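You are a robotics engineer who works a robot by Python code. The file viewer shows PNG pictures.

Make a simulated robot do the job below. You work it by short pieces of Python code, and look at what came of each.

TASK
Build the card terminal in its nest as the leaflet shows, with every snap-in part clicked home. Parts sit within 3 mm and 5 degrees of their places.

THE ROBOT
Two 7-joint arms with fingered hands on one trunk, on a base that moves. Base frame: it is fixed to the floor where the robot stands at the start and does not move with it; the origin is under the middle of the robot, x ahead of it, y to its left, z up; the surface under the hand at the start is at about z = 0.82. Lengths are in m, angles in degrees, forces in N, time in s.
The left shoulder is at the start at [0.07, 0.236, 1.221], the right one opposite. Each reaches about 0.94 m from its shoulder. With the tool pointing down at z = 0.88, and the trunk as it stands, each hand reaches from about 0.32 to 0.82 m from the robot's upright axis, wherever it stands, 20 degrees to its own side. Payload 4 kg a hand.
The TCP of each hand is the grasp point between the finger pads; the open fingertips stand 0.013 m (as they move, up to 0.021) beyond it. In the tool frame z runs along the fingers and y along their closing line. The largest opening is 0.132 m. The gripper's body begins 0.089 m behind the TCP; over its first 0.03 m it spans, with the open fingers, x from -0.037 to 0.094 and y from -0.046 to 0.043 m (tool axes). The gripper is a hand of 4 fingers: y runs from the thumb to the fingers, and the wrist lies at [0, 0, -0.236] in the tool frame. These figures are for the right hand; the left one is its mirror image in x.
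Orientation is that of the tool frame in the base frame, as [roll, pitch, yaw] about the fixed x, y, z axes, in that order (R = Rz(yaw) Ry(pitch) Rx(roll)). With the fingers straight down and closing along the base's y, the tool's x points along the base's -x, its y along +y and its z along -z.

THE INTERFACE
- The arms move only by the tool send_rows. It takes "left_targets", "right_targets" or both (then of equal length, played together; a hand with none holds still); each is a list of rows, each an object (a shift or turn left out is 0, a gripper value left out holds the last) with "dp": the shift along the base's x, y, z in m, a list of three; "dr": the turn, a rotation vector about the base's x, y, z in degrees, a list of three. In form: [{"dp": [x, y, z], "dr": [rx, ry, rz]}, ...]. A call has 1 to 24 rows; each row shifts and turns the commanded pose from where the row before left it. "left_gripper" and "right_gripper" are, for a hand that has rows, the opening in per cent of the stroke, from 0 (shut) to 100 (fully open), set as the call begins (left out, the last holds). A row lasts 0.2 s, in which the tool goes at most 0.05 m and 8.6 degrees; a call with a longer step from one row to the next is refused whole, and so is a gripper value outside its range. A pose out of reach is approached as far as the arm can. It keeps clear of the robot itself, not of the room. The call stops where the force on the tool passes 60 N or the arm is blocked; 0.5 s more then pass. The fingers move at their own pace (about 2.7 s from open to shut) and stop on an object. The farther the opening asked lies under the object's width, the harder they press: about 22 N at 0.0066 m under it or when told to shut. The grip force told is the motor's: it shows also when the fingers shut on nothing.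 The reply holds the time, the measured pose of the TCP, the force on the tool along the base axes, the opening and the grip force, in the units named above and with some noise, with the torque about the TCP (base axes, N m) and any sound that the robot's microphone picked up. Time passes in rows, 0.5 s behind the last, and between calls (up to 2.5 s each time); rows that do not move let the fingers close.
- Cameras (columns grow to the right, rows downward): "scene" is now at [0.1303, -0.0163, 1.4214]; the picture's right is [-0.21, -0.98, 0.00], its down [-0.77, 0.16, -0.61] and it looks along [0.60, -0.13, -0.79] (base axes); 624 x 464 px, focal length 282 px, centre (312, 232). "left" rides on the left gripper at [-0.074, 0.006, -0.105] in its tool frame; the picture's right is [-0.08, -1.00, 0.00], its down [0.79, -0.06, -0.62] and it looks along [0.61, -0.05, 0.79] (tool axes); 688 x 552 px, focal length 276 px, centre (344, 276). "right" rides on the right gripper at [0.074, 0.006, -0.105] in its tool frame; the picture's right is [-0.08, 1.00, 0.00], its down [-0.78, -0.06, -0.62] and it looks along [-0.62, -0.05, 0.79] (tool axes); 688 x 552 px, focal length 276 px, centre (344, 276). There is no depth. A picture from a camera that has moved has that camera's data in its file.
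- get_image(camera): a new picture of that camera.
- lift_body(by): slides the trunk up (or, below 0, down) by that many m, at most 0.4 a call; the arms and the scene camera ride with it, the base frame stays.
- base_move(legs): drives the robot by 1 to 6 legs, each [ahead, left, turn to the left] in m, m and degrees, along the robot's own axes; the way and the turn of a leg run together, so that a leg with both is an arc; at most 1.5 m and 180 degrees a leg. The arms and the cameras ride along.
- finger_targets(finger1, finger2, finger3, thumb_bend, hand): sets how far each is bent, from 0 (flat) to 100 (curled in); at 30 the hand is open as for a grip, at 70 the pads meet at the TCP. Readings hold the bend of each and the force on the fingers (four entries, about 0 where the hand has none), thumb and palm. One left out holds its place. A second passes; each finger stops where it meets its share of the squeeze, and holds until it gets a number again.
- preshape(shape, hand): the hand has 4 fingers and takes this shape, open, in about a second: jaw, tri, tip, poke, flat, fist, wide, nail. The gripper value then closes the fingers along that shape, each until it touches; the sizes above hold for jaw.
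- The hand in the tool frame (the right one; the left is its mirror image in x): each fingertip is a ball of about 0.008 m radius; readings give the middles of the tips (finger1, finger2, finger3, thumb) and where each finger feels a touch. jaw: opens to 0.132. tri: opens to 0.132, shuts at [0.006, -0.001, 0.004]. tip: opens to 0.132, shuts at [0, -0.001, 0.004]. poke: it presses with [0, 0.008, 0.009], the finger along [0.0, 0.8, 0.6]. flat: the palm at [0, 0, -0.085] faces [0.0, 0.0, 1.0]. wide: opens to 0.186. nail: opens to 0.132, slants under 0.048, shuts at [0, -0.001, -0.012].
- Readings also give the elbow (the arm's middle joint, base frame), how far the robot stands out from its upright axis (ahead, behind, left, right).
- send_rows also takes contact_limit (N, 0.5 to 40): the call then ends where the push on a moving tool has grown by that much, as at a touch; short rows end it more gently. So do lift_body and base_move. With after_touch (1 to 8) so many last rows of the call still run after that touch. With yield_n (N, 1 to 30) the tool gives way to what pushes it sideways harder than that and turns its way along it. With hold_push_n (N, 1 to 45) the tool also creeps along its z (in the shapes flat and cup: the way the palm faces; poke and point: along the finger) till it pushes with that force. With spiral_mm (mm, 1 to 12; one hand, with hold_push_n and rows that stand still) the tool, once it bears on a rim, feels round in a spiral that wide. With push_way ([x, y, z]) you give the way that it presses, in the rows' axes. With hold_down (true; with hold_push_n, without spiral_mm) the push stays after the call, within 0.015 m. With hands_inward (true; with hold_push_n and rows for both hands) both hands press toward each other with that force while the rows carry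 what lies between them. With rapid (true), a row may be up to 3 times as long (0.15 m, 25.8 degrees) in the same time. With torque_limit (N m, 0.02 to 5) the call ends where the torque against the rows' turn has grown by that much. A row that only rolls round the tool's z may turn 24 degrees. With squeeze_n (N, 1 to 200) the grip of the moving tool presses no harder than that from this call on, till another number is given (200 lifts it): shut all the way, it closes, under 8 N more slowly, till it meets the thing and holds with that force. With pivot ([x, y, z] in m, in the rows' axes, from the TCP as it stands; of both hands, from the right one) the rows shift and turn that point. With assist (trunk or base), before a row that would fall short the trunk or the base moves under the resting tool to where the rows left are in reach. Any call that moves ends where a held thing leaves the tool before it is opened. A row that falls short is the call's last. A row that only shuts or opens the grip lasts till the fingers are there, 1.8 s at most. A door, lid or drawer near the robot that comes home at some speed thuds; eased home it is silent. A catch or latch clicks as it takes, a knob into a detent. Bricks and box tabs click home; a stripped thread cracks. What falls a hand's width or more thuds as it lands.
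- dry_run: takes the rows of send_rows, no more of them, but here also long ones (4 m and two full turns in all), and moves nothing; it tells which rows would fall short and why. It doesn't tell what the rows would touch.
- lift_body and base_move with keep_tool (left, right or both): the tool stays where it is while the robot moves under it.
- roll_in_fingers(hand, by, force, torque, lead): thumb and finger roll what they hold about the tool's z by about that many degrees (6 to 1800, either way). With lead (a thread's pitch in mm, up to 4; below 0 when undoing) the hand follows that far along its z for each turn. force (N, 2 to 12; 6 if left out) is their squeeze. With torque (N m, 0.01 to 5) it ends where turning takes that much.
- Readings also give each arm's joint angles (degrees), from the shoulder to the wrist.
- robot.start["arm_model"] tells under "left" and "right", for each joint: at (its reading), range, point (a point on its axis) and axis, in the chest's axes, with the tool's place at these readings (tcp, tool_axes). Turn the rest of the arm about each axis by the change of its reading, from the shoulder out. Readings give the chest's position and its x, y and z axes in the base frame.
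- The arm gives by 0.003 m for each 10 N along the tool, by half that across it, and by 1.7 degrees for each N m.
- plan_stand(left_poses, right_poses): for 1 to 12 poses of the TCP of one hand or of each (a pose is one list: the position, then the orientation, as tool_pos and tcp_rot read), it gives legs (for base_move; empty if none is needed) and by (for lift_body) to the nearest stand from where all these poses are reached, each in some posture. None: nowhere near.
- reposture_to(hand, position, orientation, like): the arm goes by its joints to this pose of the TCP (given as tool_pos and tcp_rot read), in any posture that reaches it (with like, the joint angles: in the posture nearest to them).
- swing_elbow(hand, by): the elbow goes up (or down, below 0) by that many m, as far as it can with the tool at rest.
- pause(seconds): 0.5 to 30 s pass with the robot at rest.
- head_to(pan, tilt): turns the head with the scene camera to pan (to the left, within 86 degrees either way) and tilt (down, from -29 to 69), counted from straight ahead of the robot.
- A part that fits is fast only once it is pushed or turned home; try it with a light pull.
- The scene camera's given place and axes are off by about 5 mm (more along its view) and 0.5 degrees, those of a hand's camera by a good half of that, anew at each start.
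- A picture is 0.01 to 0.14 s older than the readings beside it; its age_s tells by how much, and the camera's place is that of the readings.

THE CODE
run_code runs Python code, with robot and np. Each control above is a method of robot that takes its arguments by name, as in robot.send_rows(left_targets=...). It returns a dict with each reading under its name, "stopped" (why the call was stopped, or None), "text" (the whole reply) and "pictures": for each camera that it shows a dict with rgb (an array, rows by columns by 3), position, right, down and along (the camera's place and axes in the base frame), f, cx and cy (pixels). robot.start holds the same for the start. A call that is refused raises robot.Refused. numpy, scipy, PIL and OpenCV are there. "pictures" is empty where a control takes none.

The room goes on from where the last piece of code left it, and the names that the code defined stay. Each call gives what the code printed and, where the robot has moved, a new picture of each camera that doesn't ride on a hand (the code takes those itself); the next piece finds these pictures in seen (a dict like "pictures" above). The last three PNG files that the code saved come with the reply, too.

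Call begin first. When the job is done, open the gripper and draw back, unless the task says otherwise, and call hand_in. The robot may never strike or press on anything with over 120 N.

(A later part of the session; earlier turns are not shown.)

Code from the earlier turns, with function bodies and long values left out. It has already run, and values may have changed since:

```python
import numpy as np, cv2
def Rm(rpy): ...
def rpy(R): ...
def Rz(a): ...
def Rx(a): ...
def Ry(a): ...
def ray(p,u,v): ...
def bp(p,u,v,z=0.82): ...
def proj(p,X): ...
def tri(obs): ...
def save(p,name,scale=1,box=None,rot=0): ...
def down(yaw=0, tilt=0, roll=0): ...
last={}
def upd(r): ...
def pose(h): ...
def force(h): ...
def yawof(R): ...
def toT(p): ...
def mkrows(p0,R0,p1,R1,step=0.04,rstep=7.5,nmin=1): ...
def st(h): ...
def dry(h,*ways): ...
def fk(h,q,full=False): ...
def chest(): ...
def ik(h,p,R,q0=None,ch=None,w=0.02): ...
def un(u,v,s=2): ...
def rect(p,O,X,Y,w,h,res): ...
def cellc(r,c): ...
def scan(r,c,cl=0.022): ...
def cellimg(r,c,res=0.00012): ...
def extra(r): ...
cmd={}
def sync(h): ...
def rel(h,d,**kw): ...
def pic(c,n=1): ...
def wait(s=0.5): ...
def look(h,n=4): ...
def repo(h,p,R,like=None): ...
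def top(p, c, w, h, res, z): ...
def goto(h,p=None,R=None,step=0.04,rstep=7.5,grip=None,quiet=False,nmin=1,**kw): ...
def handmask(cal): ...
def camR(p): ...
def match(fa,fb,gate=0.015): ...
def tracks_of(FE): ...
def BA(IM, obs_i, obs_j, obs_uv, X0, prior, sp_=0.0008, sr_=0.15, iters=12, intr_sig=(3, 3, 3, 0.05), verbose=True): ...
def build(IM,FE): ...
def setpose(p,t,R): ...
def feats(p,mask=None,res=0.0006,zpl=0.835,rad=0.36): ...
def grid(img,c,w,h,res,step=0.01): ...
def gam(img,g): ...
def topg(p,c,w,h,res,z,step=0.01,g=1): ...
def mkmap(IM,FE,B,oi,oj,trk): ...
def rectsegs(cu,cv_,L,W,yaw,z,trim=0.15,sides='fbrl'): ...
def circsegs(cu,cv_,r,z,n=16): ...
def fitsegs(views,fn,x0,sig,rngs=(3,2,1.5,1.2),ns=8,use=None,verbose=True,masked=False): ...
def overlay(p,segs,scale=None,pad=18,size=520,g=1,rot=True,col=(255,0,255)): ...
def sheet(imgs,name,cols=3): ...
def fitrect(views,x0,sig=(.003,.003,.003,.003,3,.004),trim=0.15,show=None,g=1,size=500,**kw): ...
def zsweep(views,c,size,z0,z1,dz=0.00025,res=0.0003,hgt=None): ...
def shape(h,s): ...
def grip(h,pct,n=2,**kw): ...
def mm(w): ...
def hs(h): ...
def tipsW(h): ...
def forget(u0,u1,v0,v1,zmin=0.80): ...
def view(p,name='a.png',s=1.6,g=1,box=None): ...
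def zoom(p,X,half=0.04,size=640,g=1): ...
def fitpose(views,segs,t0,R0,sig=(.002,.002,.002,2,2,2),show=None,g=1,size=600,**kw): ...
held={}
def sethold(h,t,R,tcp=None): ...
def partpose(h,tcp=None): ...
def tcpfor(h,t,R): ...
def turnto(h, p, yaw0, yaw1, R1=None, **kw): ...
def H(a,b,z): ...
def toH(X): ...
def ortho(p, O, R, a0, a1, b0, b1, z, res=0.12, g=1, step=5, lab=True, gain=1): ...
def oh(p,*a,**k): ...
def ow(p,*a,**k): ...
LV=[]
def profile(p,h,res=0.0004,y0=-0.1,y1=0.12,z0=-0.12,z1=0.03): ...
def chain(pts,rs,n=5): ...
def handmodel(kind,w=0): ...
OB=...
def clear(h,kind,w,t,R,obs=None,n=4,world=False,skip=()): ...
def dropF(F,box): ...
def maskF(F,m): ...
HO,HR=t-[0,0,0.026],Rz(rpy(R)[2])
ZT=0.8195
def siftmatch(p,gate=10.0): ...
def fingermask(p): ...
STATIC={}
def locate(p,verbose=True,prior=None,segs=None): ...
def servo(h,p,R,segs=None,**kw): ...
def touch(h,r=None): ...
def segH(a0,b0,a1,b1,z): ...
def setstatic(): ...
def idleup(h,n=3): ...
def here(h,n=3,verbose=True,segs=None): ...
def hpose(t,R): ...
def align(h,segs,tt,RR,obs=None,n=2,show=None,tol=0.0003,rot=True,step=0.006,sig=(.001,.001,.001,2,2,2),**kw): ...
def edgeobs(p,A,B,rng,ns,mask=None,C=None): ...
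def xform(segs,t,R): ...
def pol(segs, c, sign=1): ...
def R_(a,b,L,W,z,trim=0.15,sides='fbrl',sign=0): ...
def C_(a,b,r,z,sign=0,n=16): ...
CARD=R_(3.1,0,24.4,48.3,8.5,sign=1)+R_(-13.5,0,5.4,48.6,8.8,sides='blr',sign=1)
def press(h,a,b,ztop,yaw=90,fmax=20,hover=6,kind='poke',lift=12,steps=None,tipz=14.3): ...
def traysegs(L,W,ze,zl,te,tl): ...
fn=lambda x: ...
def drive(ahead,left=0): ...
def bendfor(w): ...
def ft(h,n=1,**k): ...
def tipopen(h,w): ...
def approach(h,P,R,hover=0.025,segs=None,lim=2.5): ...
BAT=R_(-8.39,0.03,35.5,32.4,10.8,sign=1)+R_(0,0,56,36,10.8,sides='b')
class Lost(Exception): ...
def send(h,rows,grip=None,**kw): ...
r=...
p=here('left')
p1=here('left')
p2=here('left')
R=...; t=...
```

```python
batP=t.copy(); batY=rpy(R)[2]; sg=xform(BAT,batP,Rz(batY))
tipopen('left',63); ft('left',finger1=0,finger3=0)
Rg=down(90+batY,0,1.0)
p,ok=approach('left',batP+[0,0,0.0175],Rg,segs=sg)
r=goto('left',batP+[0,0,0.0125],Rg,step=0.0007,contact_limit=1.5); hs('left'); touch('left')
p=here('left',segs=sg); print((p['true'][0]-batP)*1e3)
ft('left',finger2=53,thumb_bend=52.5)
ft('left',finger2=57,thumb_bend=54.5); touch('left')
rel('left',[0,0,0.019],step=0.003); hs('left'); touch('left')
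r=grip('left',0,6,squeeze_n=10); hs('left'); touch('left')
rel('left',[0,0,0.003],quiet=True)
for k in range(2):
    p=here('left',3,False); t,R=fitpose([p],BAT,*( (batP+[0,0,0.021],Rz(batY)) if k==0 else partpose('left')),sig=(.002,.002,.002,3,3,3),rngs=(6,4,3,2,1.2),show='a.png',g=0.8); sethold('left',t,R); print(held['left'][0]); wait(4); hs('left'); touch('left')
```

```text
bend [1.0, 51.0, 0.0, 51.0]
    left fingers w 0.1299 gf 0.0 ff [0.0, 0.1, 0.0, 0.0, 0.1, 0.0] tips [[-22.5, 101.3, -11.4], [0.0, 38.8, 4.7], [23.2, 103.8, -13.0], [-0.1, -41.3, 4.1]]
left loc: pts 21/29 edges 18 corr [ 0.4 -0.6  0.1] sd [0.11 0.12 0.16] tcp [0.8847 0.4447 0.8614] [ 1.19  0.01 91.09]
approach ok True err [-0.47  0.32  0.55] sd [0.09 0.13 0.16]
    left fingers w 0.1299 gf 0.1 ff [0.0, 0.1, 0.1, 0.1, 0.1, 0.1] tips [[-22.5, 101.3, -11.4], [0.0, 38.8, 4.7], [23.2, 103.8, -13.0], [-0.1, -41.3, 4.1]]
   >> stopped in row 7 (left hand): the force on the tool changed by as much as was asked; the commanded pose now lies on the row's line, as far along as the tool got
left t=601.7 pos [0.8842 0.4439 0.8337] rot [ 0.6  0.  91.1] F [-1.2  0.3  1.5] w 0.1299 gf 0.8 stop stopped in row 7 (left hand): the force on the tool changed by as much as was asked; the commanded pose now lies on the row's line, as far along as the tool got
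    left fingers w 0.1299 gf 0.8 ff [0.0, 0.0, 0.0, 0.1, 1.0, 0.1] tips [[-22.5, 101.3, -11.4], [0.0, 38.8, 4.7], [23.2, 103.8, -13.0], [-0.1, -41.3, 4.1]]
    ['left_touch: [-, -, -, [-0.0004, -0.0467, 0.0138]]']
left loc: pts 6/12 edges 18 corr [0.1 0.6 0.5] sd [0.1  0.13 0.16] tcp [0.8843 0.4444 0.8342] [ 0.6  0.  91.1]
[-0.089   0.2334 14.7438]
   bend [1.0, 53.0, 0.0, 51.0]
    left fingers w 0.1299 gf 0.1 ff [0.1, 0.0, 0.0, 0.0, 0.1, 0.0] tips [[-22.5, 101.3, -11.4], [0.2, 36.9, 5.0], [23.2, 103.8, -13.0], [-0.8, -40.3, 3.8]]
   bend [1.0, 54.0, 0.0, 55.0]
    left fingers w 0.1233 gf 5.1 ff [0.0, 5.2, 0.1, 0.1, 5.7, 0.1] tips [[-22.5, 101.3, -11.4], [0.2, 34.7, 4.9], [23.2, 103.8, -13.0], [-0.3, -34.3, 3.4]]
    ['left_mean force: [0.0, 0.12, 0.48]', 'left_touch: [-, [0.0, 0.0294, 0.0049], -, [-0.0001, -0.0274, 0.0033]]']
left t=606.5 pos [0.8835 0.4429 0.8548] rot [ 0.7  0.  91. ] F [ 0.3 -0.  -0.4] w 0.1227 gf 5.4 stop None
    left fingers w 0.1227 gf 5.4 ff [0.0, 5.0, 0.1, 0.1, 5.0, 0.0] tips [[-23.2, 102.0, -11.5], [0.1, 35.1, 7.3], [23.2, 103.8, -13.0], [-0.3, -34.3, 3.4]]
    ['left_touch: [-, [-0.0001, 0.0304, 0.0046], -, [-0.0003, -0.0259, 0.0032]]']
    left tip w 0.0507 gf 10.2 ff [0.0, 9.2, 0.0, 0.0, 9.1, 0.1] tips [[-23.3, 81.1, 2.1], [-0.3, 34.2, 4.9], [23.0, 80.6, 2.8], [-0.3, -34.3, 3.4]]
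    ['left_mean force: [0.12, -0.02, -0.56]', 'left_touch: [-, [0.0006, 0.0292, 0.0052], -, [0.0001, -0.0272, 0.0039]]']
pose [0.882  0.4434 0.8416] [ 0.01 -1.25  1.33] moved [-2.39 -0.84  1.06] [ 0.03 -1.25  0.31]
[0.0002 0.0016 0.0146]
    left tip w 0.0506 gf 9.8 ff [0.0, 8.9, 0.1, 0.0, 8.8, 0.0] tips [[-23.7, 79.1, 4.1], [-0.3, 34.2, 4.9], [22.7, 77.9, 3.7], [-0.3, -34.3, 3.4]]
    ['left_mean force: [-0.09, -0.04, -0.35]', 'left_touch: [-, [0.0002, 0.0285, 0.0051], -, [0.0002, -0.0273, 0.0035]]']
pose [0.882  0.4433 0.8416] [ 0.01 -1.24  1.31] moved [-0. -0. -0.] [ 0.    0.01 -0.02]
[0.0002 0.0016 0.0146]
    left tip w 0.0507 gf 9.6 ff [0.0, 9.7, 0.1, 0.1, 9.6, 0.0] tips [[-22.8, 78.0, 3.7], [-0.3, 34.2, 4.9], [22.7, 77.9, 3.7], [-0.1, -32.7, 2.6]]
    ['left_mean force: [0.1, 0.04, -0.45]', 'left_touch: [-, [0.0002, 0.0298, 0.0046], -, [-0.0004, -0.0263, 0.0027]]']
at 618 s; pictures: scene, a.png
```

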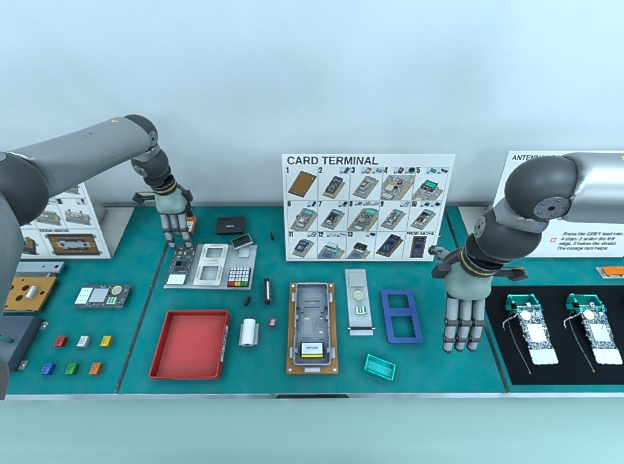

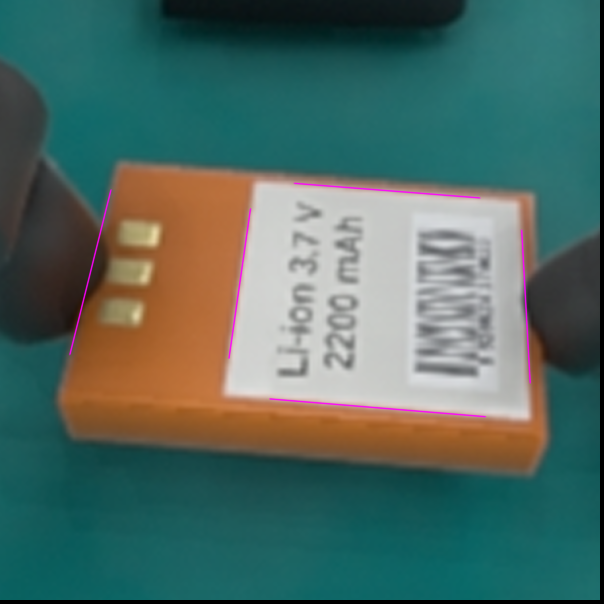

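```python
goto('right',[0.585,-0.06,0.94],down(90),quiet=True)
goto('left',[0.882,0.443,0.876],step=0.005,quiet=True)
tp,TR=tcpfor('left',H(-4.6,13.1,33),HR)
goto('left',[0.74,0.36,0.878],step=0.01,quiet=True); hs('left')
goto('left',[0.62,0.30,0.882],step=0.01,quiet=True)
goto('left',[tp[0],tp[1],0.882],TR,step=0.01); hs('left'); touch('left')
V=align('left',BAT,H(-4.6,13.1,30),HR,'right',show='a.png',g=0.8,size=600,n=1)
idleup('left'); hs('left'); touch('left')
V=align('left',BAT,H(-4.6,13.1,26),HR,'right',show='a.png',g=0.8,size=600,n=2)
for z in (5,7,9): print(z,clear('left','tip',54,*tcpfor('left',H(-4.6,13.1,z),HR)))
```

```text
left tip w 0.0507 gf 9.4 ff [0.0, 9.6, 0.0, 0.0, 9.5, 0.0] tips [[-22.8, 78.0, 3.7], [-0.3, 34.2, 4.9], [22.7, 77.9, 3.7], [-0.1, -32.7, 2.6]]
left t=634.1 pos [0.5858 0.0853 0.8815] rot [ 1.8 -0.1 89.5] F [ 0.  -0.2 -0.3] w 0.0507 gf 9.2 stop None
    left tip w 0.0507 gf 9.2 ff [0.0, 9.4, 0.1, 0.0, 9.5, 0.0] tips [[-22.8, 78.0, 3.7], [-0.3, 34.2, 4.9], [22.7, 77.9, 3.7], [-0.1, -32.7, 2.6]]
    ['left_touch: [-, [-0.0002, 0.0302, 0.0053], -, [0.0005, -0.026, 0.0033]]']
pose [0.5839 0.0855 0.8592] [ 0.48  0.44 -0.42] moved [-0.43  0.2   0.2 ] [ 0.36  0.58 -0.35]
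  err mm [-0.32  2.55 -0.14] nin [115, 237] sd [0.14 0.08 0.11]
   in housing: a,b,z [-4.92 15.65 29.86] rpy [ 0.5  0.4 -0.3]
    left fingers w 0.1252 gf 9.5 ff [0.1, 9.5, 0.0, 0.0, 9.5, 0.0] tips [[-23.3, 103.9, -12.7], [-0.3, 34.2, 4.9], [22.9, 100.4, -11.0], [-0.1, -32.7, 2.6]]
    ['left_mean force: [-0.23, -0.07, -0.22]', 'left_touch: [-, [-0.0006, 0.0296, 0.0052], -, [-0.0006, -0.0256, 0.0035]]']
pose [0.5848 0.0828 0.8547] [-0.   -0.6   0.37] moved [-0.01  0.09  0.12] [ 0.08 -0.67  0.39]
  err mm [ 0.6  -0.18 -0.61] nin [126, 234] sd [0.17 0.08 0.13]
   in housing: a,b,z [-4.   12.92 25.39] rpy [-0.  -0.6  0.5]
pose [0.5841 0.0832 0.8554] [ 0.07 -0.08 -0.22] moved [ 0.02 -0.1  -0.09] [-0.11 -0.   -0.09]
  err mm [-0.08  0.21  0.12] nin [127, 237] sd [0.13 0.06 0.11]
   in housing: a,b,z [-4.68 13.31 26.12] rpy [ 0.1 -0.1 -0.1]
5 [(0.1, 'thumb', 'postLf'), (0.5, 'f3', 'wallN'), (0.8, 'tnail', 'floor'), (0.9, 'f1', 'wallN')]
7 [(0.2, 'thumb', 'postLf'), (2.2, 'f3', 'wallN'), (2.6, 'f1', 'wallN'), (2.6, 'f3', 'wallL1')]
9 [(0.6, 'thumb', 'postLf'), (2.6, 'thumb', 'pinLf'), (4.0, 'f3', 'wallN'), (4.3, 'f3', 'wallL1')]
at 641 s; pictures: scene, a.png
```

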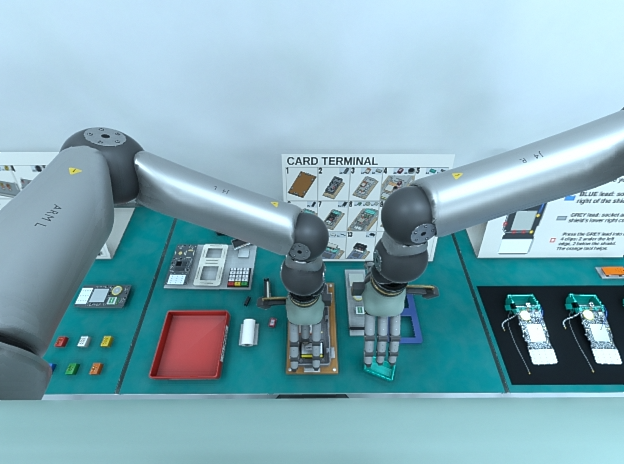

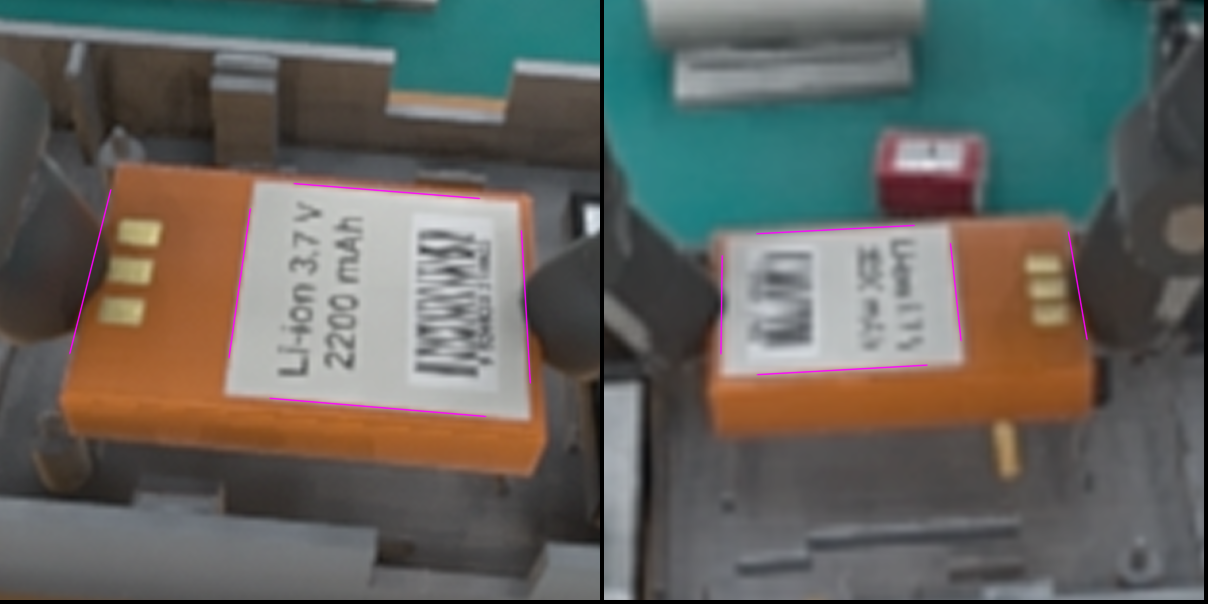

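```python
def lower(h,segs,a,b,z,RR=None,obs=None,lim=2,step=0.002,show='a.png',g=0.8,size=600,rot=True,**kw):
    RR=HR if RR is None else RR
    tp,TR=tcpfor(h,H(a,b,z),RR)
    if not rot: TR=cmd[h][1]; tp=H(a,b,z)-TR@held[h][0]
    r=goto(h,tp,TR,step=step,contact_limit=lim,quiet=True); print('ok',r['ok'],'F',force(h).round(1)); hs(h); touch(h,r)
    V=[here(h,3,False)]+([here(obs,3,False)] if obs else [])
    t,R=fitpose(V,segs,*partpose(h),show=show,g=g,size=size,sig=(.001,.001,.001,2,2,2),**kw); sethold(h,t,R); hpose(t,R)
    return r['ok']
ok=lower('left',BAT,-4.8,13.0,10,obs='right')
if ok: ok=lower('left',BAT,-4.6,13.1,2.5,obs='right',step=0.001,lim=1.5)
```

```text
ok True F [ 0.5  0.1 -0.5]
    left fingers w 0.1256 gf 9.5 ff [0.0, 9.4, 0.0, 0.0, 9.5, 0.1] tips [[-23.0, 103.5, -14.6], [-0.3, 34.2, 4.9], [23.1, 102.1, -12.0], [-0.1, -32.7, 2.6]]
    ['left_touch: [-, [0.0003, 0.0303, 0.0046], -, [0.0004, -0.0264, 0.0036]]']
pose [0.584  0.0828 0.8391] [ 0.21  0.06 -0.41] moved [-0.02 -0.02 -0.11] [ 0.14  0.18 -0.25]
   in housing: a,b,z [-4.84 12.99  9.82] rpy [ 0.2  0.1 -0.3]
   >> stopped in row 8 (left hand): the force on the tool changed by as much as was asked; the commanded pose now lies on the row's line, as far along as the tool got
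ok False F [ 1.3  1.4 -0.1]
    left fingers w 0.1255 gf 10.1 ff [0.1, 10.5, 0.1, 0.0, 9.9, 0.1] tips [[-23.0, 103.5, -14.6], [-0.3, 34.2, 4.9], [23.1, 102.1, -12.0], [-0.1, -32.7, 2.6]]
    ['left_touch: [-, [0.0005, 0.0318, 0.0046], -, [0.0001, -0.0265, 0.0033]]']
pose [0.5839 0.0823 0.8337] [ 0.35  0.55 -0.57] moved [-0.2   0.26  0.22] [ 0.57  0.43 -0.14]
   in housing: a,b,z [-4.96 12.45  4.41] rpy [ 0.3  0.6 -0.4]
at 647 s; pictures: scene, a.png
```

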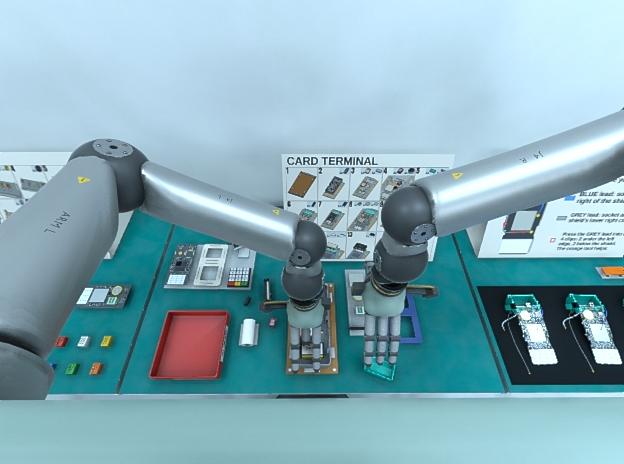

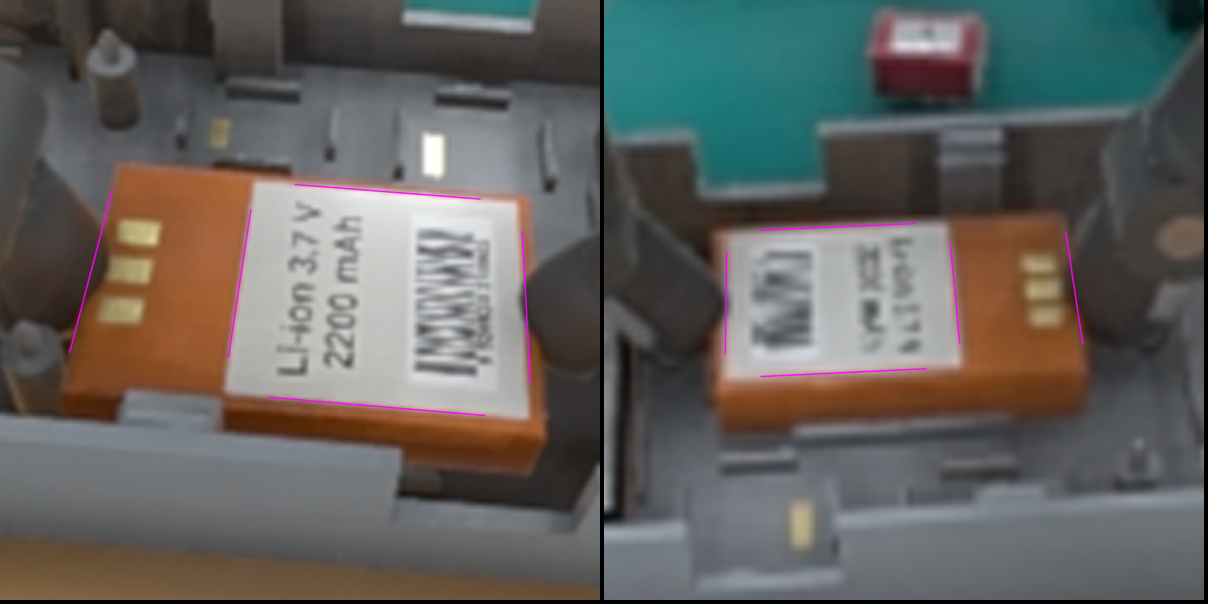

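```python
def release(h,w,up=0.025,step=0.003,d=(0,0)):
    r=grip(h,mm(w),3); hs(h); touch(h,r)
    r=rel(h,[d[0],d[1],up],step=step,quiet=True,contact_limit=4); print('lift ok',r['ok'])
    return r
def check(segs,a,b,z,hs_=('left','right'),RR=None,show='a.png',g=0.8,size=600,sig=(.002,.002,.002,3,3,3),rngs=(4,3,2,1.2),**kw):
    V=[here(h,4,False) for h in hs_]
    t,R=fitpose(V,segs,H(a,b,z),HR if RR is None else RR,sig=sig,show=show,g=g,size=size,rngs=rngs,**kw); hpose(t,R); return t,R,V
release('left',56.5)
t,R,V=check(BAT,-4.6,13.1,3)
rel('left',[0,0,0.035],step=0.015,quiet=True)
shape('left','jaw'); shape('left','poke'); wait(0.5); hs('left')
```

```text
left tip w 0.0546 gf 0.0 ff [0.0, 5.9, 0.6, 0.1, 0.2, 0.0] tips [[-23.0, 103.5, -14.6], [0.0, 35.9, 5.1], [23.0, 98.8, -8.9], [0.2, -35.9, 3.1]]
    ['left_mean force: [0.57, -0.08, 0.47]', 'left_touch: [-, [-0.0003, 0.0388, 0.0067], [0.0228, 0.096, -0.0031], -]']
lift ok True
pose [0.5842 0.0828 0.8327] [ 0.74 -0.67  0.12] moved [-0.04 -0.15  0.34] [ 0.74 -0.67  0.26]
   in housing: a,b,z [-4.64 12.95  3.34] rpy [ 0.7 -0.7  0.3]
    left poke w 0.0001 gf 0.1 ff [0.0, 0.0, 0.1, 0.0, 0.0, 0.1] tips [[-23.7, 10.9, -32.8], [0.0, 10.5, -32.1], [23.7, 10.9, -33.2], [0.0, 0.1, 3.5]]
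at 656 s; pictures: scene, a.png
```

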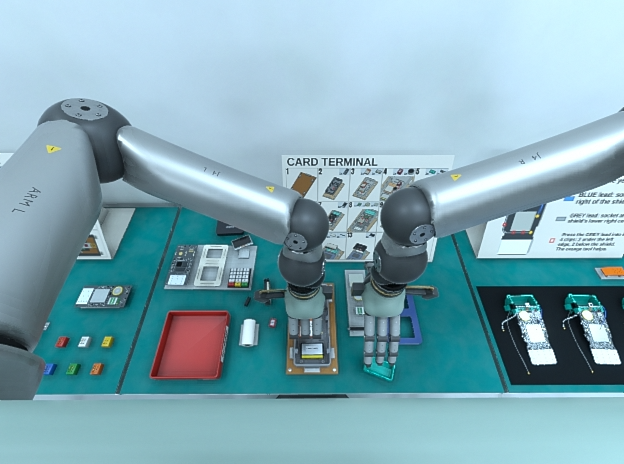

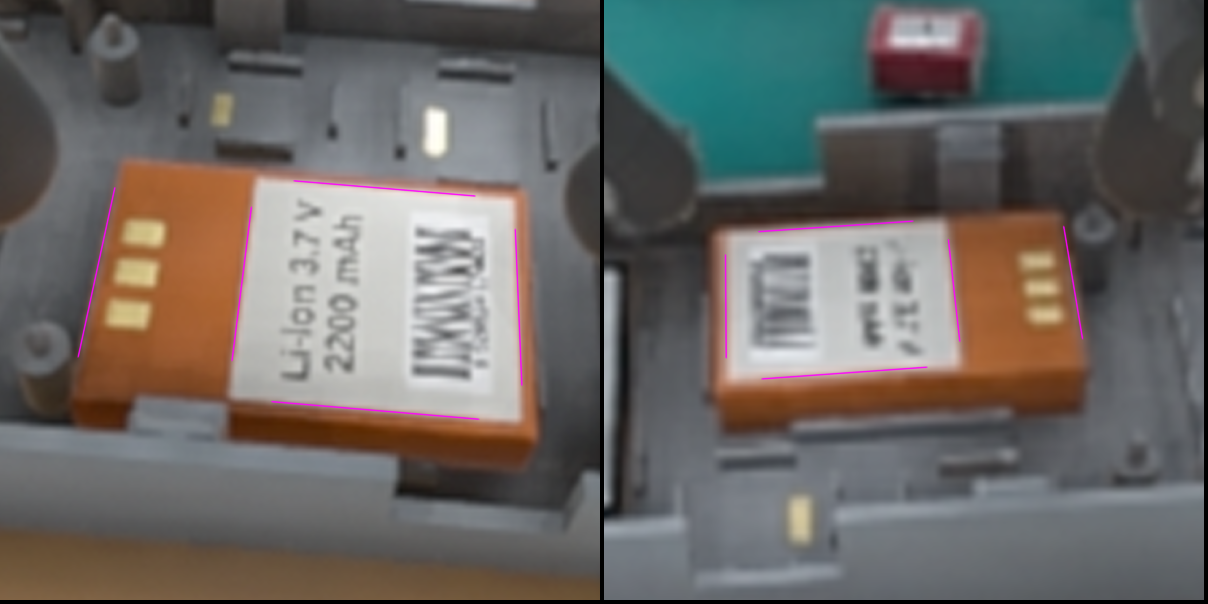

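```python
press('left',-4.6,13.1,14.1,steps=[4,8,12])
here('left',2,False); goto('left',H(-4,-8,75),HR@down(90),quiet=True,step=0.015)
t,R,V=check(BAT,-4.6,13.1,3,size=450)
OB['bat']=(-32.7,23.4,-4.9,31.1,3,14)
```

```text
>> stopped in row 7 (left hand): the force on the tool changed by as much as was asked; the commanded pose now lies on the row's line, as far along as the tool got
touch at [-4.9 13.2 29. ] tip z 14.7
    ['left_touch: [-, -, -, [-0.0001, 0.003, 0.014]]']
   >> heard: snap
F 4 tcp [-6.6 13.9 29.1] force [ 0.2 -1.4  4. ] ff [0.1, 0.1, 0.0, 0.0, 4.5, 0.0] thumb [0.0004, 0.0007, 0.0029]
    ['left_mean force: [0.27, -0.29, 3.4]', 'left_touch: [-, -, -, [0.0008, 0.0033, 0.0137]]']
clicked True
pose [0.5839 0.0823 0.833 ] [ 1.19 -0.61  0.1 ] moved [-0.36 -0.66  0.74] [ 1.19 -0.61  0.24]
   in housing: a,b,z [-4.96 12.44  3.74] rpy [ 1.2 -0.6  0.2]
at 667 s; pictures: scene, a.png
```

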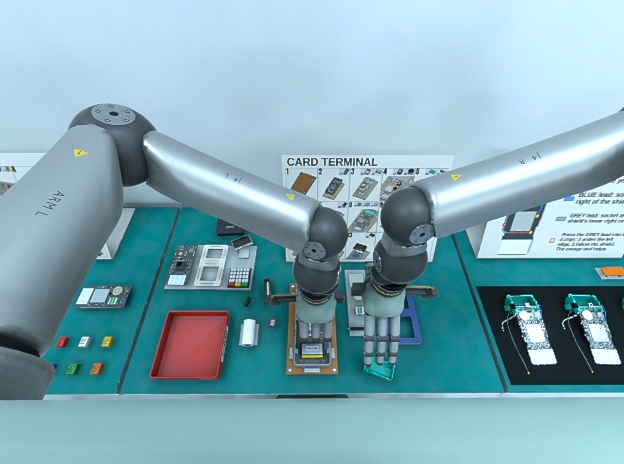

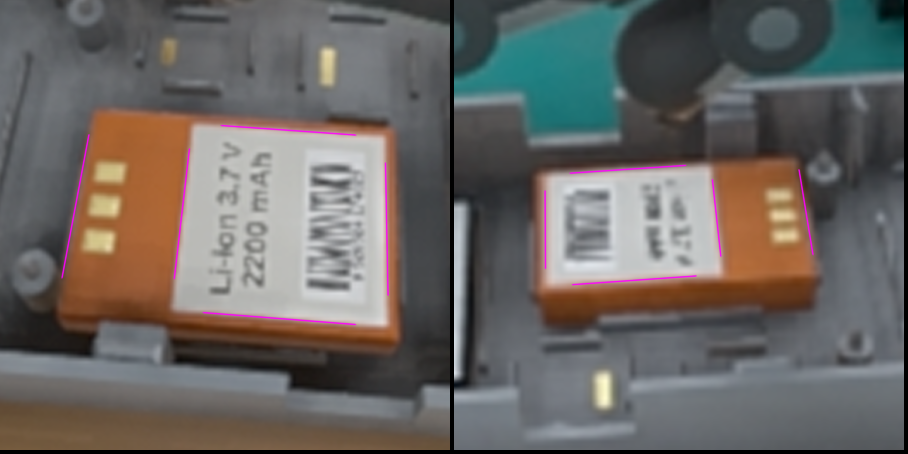

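```python
def refit_housing(V):
    global HO,HR
    t,R=fitpose(V,RIMN,HO,HR,sig=(.001,.001,0,0,0,0.5)); return t,R
RIMN=[(np.array([-88,s*42.1,26])/1e3,np.array([-36,s*42.1,26])/1e3) for s in(1,-1)]+[(np.array([-10,s*42.1,26])/1e3,np.array([88,s*42.1,26])/1e3) for s in(1,-1)]+[(np.array([s*98.05,-32,26])/1e3,np.array([s*98.05,32,26])/1e3) for s in(1,-1)]
refit_housing(V)
STATIC['pads']=xform(R_(53.3,0,2.8,12.2,3)+R_(86.3,0,2.8,12.2,3),HO,HR)
STATIC['card']=xform(CARD,H(-62.5,0,3.3),HR)
for a in(-7,-9,-11): print(a,clear('left','tip',24,H(a,-23.2,7+15),HR@down(90),n=4))
V2=[LV[i] for i in (3,4,6,7,8)]
x=fitrect(V2,(0.5943,0.1688,0.020,0.014,-10.6,0.8296),masked=True,trim=0.2)
fn=lambda y:xform(R_(0,0,y[3],y[4],y[5],sign=1),np.array([y[0],y[1],ZT]),Rz(y[2]))
y=fitsegs(V2,fn,[x[0],x[1],x[4],14,8.5,10.3],[.001,.001,2,1,1,1],masked=True)
redP=np.array([y[0],y[1],ZT]); redY=x[4]; RED=R_(0,0,y[3],y[4],y[5],sign=1)
goto('left',[0.59,0.17,0.92],down(80),quiet=True)
tipopen('left',27); sg=xform(RED,redP,Rz(redY)); Rg=down(90+redY,0,1.0)
p,ok=approach('left',redP+[0,0,0.018],Rg,segs=sg,hover=0.03)
view(p,'a.png',g=0.8)
```

```text
pose [0.589  0.069  0.8293] [0.   0.   0.04] moved [ 0.18 -0.8   0.  ] [0.   0.   0.17]
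-7 [(0.5, 'thumb', 'pinRf'), (1.9, 'thumb', 'postRf'), (2.0, 'thumb', 'supR2'), (3.1, 'fnail', 'floor')]
-9 [(1.8, 'thumb', 'supR2'), (2.2, 'thumb', 'pinRf'), (3.1, 'fnail', 'floor'), (3.5, 'thumb', 'postRf')]
-11 [(1.7, 'thumb', 'supR2'), (3.1, 'fnail', 'floor'), (4.0, 'thumb', 'pinRf'), (4.5, 'tnail', 'floor')]
fit [  0.59437   0.16867   0.02036   0.01456 -10.64824   0.82946] sd [0.00003 0.00004 0.00006 0.00007 0.42926 0.00006] med|r| 0.19 n=160
fit [  0.5944    0.16864 -10.78368  13.14076   8.26465   9.83167] sd [0.00004 0.00003 0.55493 0.06775 0.06218 0.07392] med|r| 0.21 n=160
left loc: pts 92/109 edges 68 corr [ 0.   0.8 -1.3] sd [0.12 0.11 0.12] tcp [0.5946 0.1686 0.8682] [ 1.1   0.09 79.26]
approach ok True err [-0.25  0.35  0.1 ] sd [0.1  0.15 0.15]
    left tip w 0.028 gf 0.1 ff [0.0, 0.0, 0.0, 0.0, 0.0, 0.0] tips [[-23.6, 101.4, -10.2], [-1.0, 21.9, 5.3], [23.0, 100.9, -10.8], [0.4, -23.7, 3.3]]
at 680 s; pictures: scene, a.png
```

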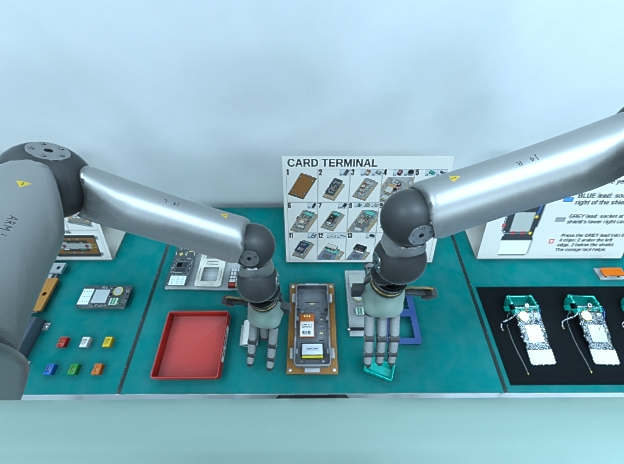

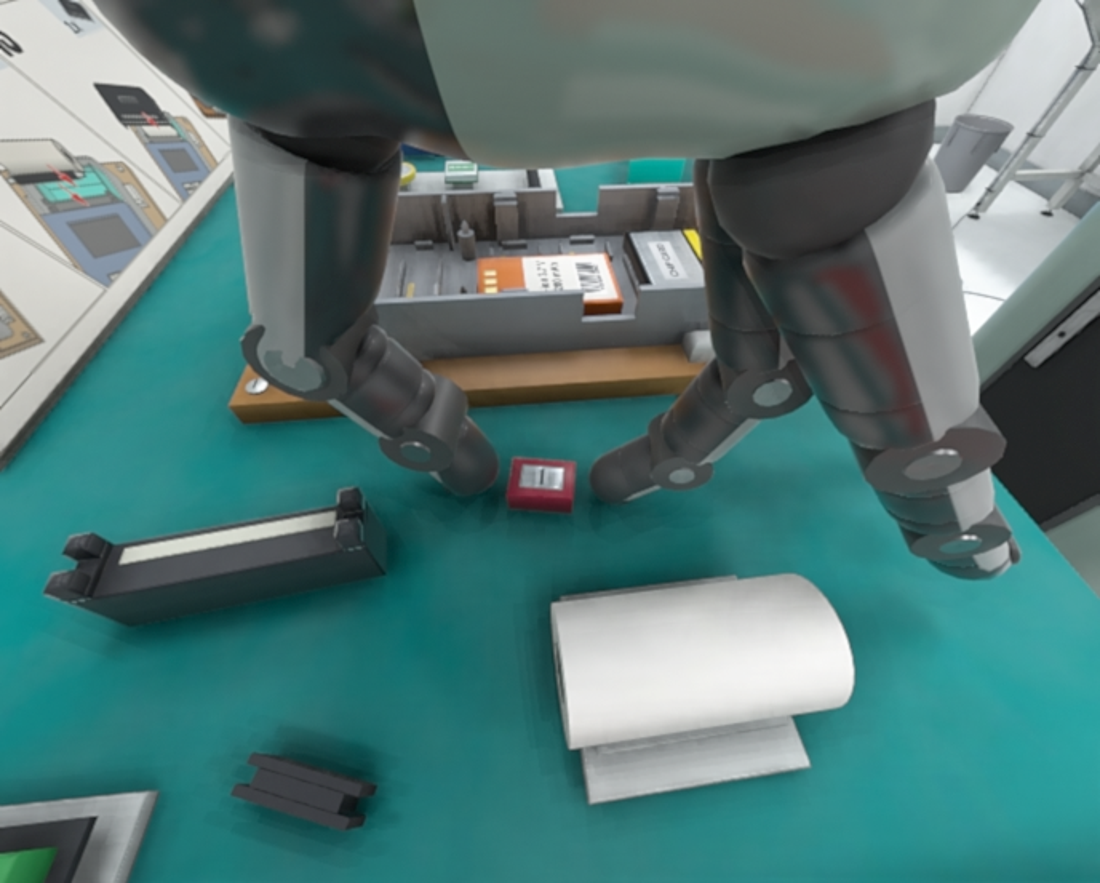

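```python
lib18 = r'''
forget(0.489,0.689,0.026,0.113,0.831)
INH={}   # segments fixed in the housing frame
def setstatic():
    STATIC['rim']=xform(RIMN,HO,HR)
    for k,s in INH.items(): STATIC[k]=xform(s,HO,HR)
def rehouse(V,verbose=True):
    global HO,HR
    keep=dict(STATIC)
    for k in list(STATIC):
        if k!='nest': del STATIC[k]
    for p in V: locate(p,False)
    segs=RIMN+[s for v in INH.values() for s in v]
    t,R=fitpose(V,segs,HO,HR,sig=(.0007,.0007,0,0,0,0.3))
    HO,HR=t,Rz(rpy(R)[2]); setstatic()
    for p in V:
        locate(p,False); cmd[p['cam']]=(p['true'][0].copy(),p['true'][1].copy())
def touchdown(h,depth=0.006,segs=None,lim=1.5):
    r=rel(h,[0,0,-depth],step=0.0007,contact_limit=lim,quiet=True); print('stopped' if not r['ok'] else 'NO TOUCH'); touch(h,r)
    p=here(h,3,False,segs); print('   tcp above bench %.1f'%((p['true'][0][2]-ZT)*1e3)); return p
def inhand(h,segs,t0=None,R0=None,show='a.png',g=0.8,sig=(.002,.002,.002,4,4,4),rngs=(6,4,3,2,1.2),**kw):
    p=here(h,4,False)
    if t0 is None: t0,R0=partpose(h)
    t,R=fitpose([p],segs,t0,R0,sig=sig,rngs=rngs,show=show,g=g,**kw); sethold(h,t,R); print('   in hand',(held[h][0]*1e3).round(1)); return p
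'''
open('lib18.py','w').write(lib18); exec(lib18)
INH['pads']=R_(53.3,0,2.8,12.2,3)+R_(86.3,0,2.8,12.2,3)
INH['card']=xform(CARD,np.array([-62.4,0,3.3])/1e3,np.eye(3))
HO=HO+[0.00018,-0.0007,0]; setstatic()
p=touchdown('left',segs=sg)
r=grip('left',0,8,squeeze_n=2.5); hs('left'); touch('left')
sethold('left',redP,Rz(redY))
rel('left',[0,0,0.008],step=0.002,quiet=True); hs('left'); touch('left')
r=grip('left',0,4,squeeze_n=5); hs('left'); touch('left')
p=inhand('left',RED)
```

```text
>> stopped in row 6 (left hand): the force on the tool changed by as much as was asked; the commanded pose now lies on the row's line, as far along as the tool got
stopped
    ['left_touch: [-, -, -, [-0.0002, -0.0255, 0.0152]]']
   tcp above bench 15.3
    left tip w 0.0154 gf 2.5 ff [0.0, 2.4, 0.1, 0.1, 5.3, 0.0] tips [[-23.5, 95.6, -7.6], [-0.1, 14.8, 4.5], [22.9, 96.6, -6.9], [0.3, -18.4, 3.7]]
    ['left_mean force: [0.61, -0.28, 2.87]', 'left_touch: [-, [-0.0004, 0.01, 0.0057], -, [0.0006, -0.0171, 0.0102]]']
    left tip w 0.0154 gf 2.5 ff [0.0, 2.5, 0.0, 0.0, 2.4, 0.0] tips [[-22.8, 93.0, -5.0], [-0.1, 14.8, 4.5], [22.9, 96.6, -6.9], [0.3, -18.4, 3.7]]
    ['left_touch: [-, [-0.0005, 0.0086, 0.0052], -, [-0.0007, -0.011, 0.0053]]']
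    left tip w 0.0162 gf 5.3 ff [0.0, 4.8, 0.1, 0.0, 4.7, 0.1] tips [[-23.0, 86.1, -0.4], [-0.1, 14.8, 4.5], [22.9, 84.3, 1.0], [-0.1, -18.6, 3.6]]
    ['left_mean force: [-0.26, -0.12, -0.1]', 'left_touch: [-, [-0.0001, 0.0088, 0.0048], -, [0.0001, -0.0109, 0.0047]]']
pose [0.5944 0.1685 0.8261] [  1.57   2.24 -11.55] moved [-0.08 -0.13 -0.52] [ 1.94  1.74 -0.91]
   in hand [-0.2 -0.1 15.8]
at 687 s; pictures: scene, a.png
```

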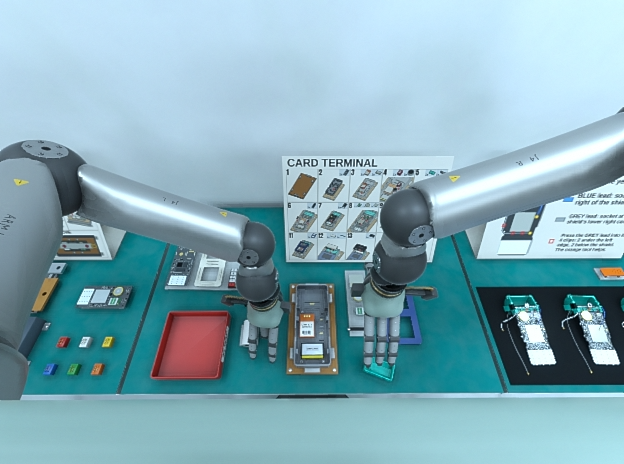

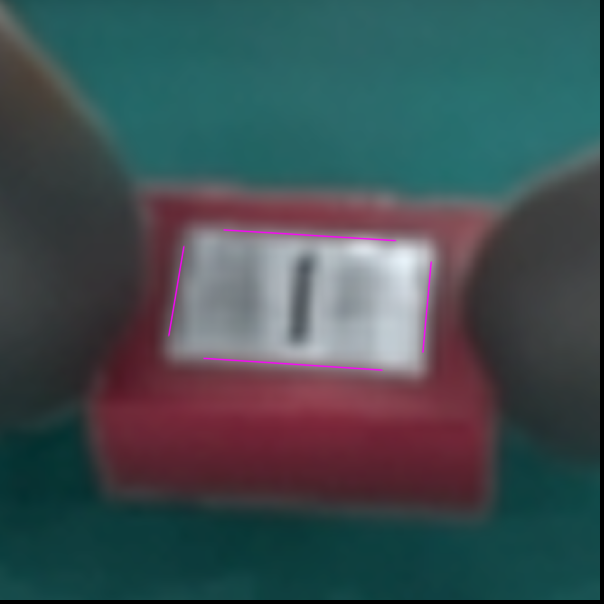

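```python
RED2=RED+R_(0,0,20.2,14.3,9.9,sides='lr',trim=0.25)
rel('left',[0,0,0.038],step=0.006,quiet=True); forget(0.58,0.61,0.155,0.185); hs('left')
goto('right',[0.585,-0.08,0.95],down(90),quiet=True)
tp,TR=H(-9.5,-23.2,34+15.8),HR@down(90,0,1.0)
goto('left',tp,TR,step=0.01); hs('left'); touch('left')
V=[here('left',3),here('right',3)]; rehouse(V)
idleup('left')
V=align('left',RED2,H(-9.5,-23.2,24),HR,'right',show='a.png',g=0.8,size=500,n=3,rot=False,tol=0.0004)
```

```text
left tip w 0.0162 gf 4.9 ff [0.0, 4.8, 0.0, 0.1, 4.7, 0.0] tips [[-22.9, 82.0, 2.3], [-0.1, 14.8, 4.5], [23.6, 82.7, 1.8], [-0.1, -18.6, 3.6]]
left t=693.7 pos [0.5785 0.0452 0.8792] rot [ 1.3 -0.2 90.2] F [ 0.5  0.3 -0.8] w 0.0162 gf 4.9 stop None
    left tip w 0.0162 gf 4.9 ff [0.0, 4.7, 0.0, 0.0, 4.5, 0.0] tips [[-22.9, 82.0, 2.3], [-0.1, 14.8, 4.5], [23.6, 82.7, 1.8], [-0.1, -18.6, 3.6]]
    ['left_touch: [-, [0.0002, 0.0085, 0.0047], -, [-0.0003, -0.0111, 0.0045]]']
left loc: pts 101/116 edges 98 corr [ 0.4  0.1 -0.1] sd [0.08 0.04 0.07] tcp [0.5787 0.0454 0.879 ] [ 1.27 -0.06 90.15]
right loc: pts 248/310 edges 77 corr [0.4 0.4 0.2] sd [0.12 0.13 0.13] tcp [ 0.585  -0.0793  0.9489] [ 0.21  0.02 89.9 ]
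pose [0.5889 0.0691 0.8293] [ 0.    0.   -0.01] moved [-0.09 -0.07  0.  ] [0.   0.   0.13]
pose [0.5794 0.0464 0.8537] [1.22 0.09 0.92] moved [0.45 0.1  0.15] [-0.49 -2.7   1.1 ]
  err mm [0.04 0.56 0.34] nin [153, 272] sd [0.07 0.04 0.07]
   in housing: a,b,z [ -9.46 -22.64  24.34] rpy [1.2 0.1 0.9]
pose [0.5798 0.0457 0.8532] [ 1.    0.61 -0.31] moved [-0.04  0.22  0.38] [-0.25  0.42 -0.38]
  err mm [ 0.43 -0.21 -0.1 ] nin [139, 285] sd [0.08 0.04 0.07]
   in housing: a,b,z [ -9.07 -23.41  23.9 ] rpy [ 1.   0.6 -0.3]
pose [0.5798 0.046  0.8535] [1.23 0.88 0.1 ] moved [-0.05 -0.   -0.05] [ 0.23  0.19 -0.1 ]
  err mm [0.44 0.16 0.21] nin [150, 266] sd [0.07 0.04 0.07]
   in housing: a,b,z [ -9.06 -23.04  24.21] rpy [1.2 0.9 0.1]
at 702 s; pictures: scene, a.png
```

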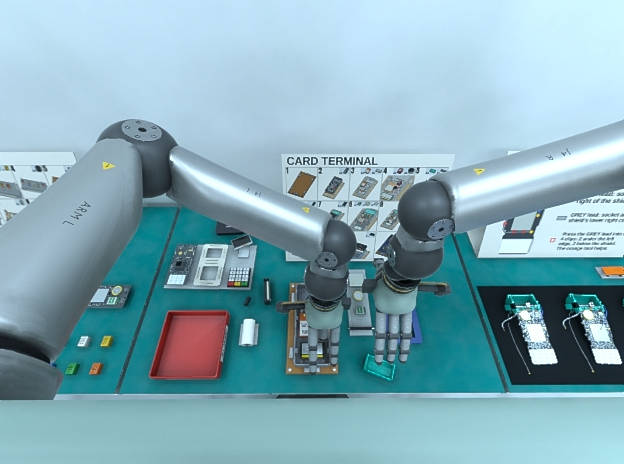

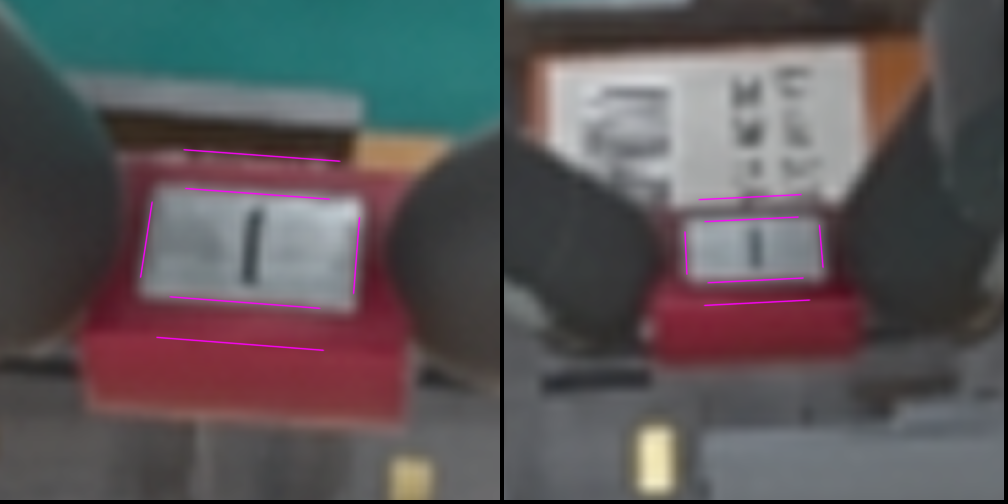

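```python
ok=lower('left',RED2,-9.5,-23.1,11,rot=False,size=400)
if ok: ok=lower('left',RED2,-9.5,-23.1,5,step=0.0008,lim=1.5,rot=False,size=400)
release('left',23.5,up=0.02,d=(-0.0005,0))
t,R,V=check(RED2,-9.5,-23.1,7,show='b.png')
view(V[0],'c.png',g=0.8)
```

```text
ok True F [-0.9  0.8  0.1]
    left fingers w 0.1093 gf 5.0 ff [0.0, 4.8, 0.5, 0.1, 4.9, 0.0] tips [[-23.2, 103.4, -13.0], [-0.1, 14.8, 4.5], [23.0, 84.2, 2.4], [-0.1, -18.6, 3.6]]
    ['left_touch: [-, [0.0007, 0.0092, 0.005], [0.0151, 0.0822, 0.0002], [-0.0001, -0.0111, 0.0048]]']
pose [0.5782 0.0465 0.84  ] [2.83 0.9  0.3 ] moved [-0.06  0.66  0.54] [1.7  0.01 0.08]
   in housing: a,b,z [-10.65 -22.57  10.68] rpy [2.8 0.9 0.3]
   >> stopped in row 8 (left hand): the force on the tool changed by as much as was asked; the commanded pose now lies on the row's line, as far along as the tool got
ok False F [-0.4 -0.4  0. ]
    left fingers w 0.1093 gf 5.4 ff [0.0, 4.9, 0.9, 0.0, 5.1, 0.1] tips [[-23.2, 103.4, -13.0], [-0.1, 14.8, 4.5], [23.0, 84.2, 2.4], [-0.1, -18.6, 3.6]]
    ['left_touch: [-, [-0.0002, 0.0087, 0.0045], [0.016, 0.0803, -0.0023], [0.0005, -0.0113, 0.005]]']
pose [0.579  0.0469 0.8371] [3.27 1.33 0.37] moved [-0.16  0.36  0.51] [0.46 0.48 0.05]
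   in housing: a,b,z [ -9.88 -22.19   7.75] rpy [3.3 1.3 0.4]
    left tip w 0.0231 gf 0.2 ff [0.0, 0.0, 0.1, 0.0, 0.1, 0.1] tips [[-23.2, 103.4, -13.0], [-0.2, 20.3, 5.8], [22.3, 88.2, 0.0], [0.0, -21.7, 4.2]]
    ['left_mean force: [-0.17, -0.73, 0.07]']
lift ok True
pose [0.5793 0.0461 0.8363] [3.17 0.47 0.82] moved [-0.08  0.16 -0.01] [3.16 0.49 0.81]
   in housing: a,b,z [ -9.58 -22.94   6.99] rpy [3.2 0.5 0.8]
at 712 s; pictures: scene, a.png, b.png, c.png
```

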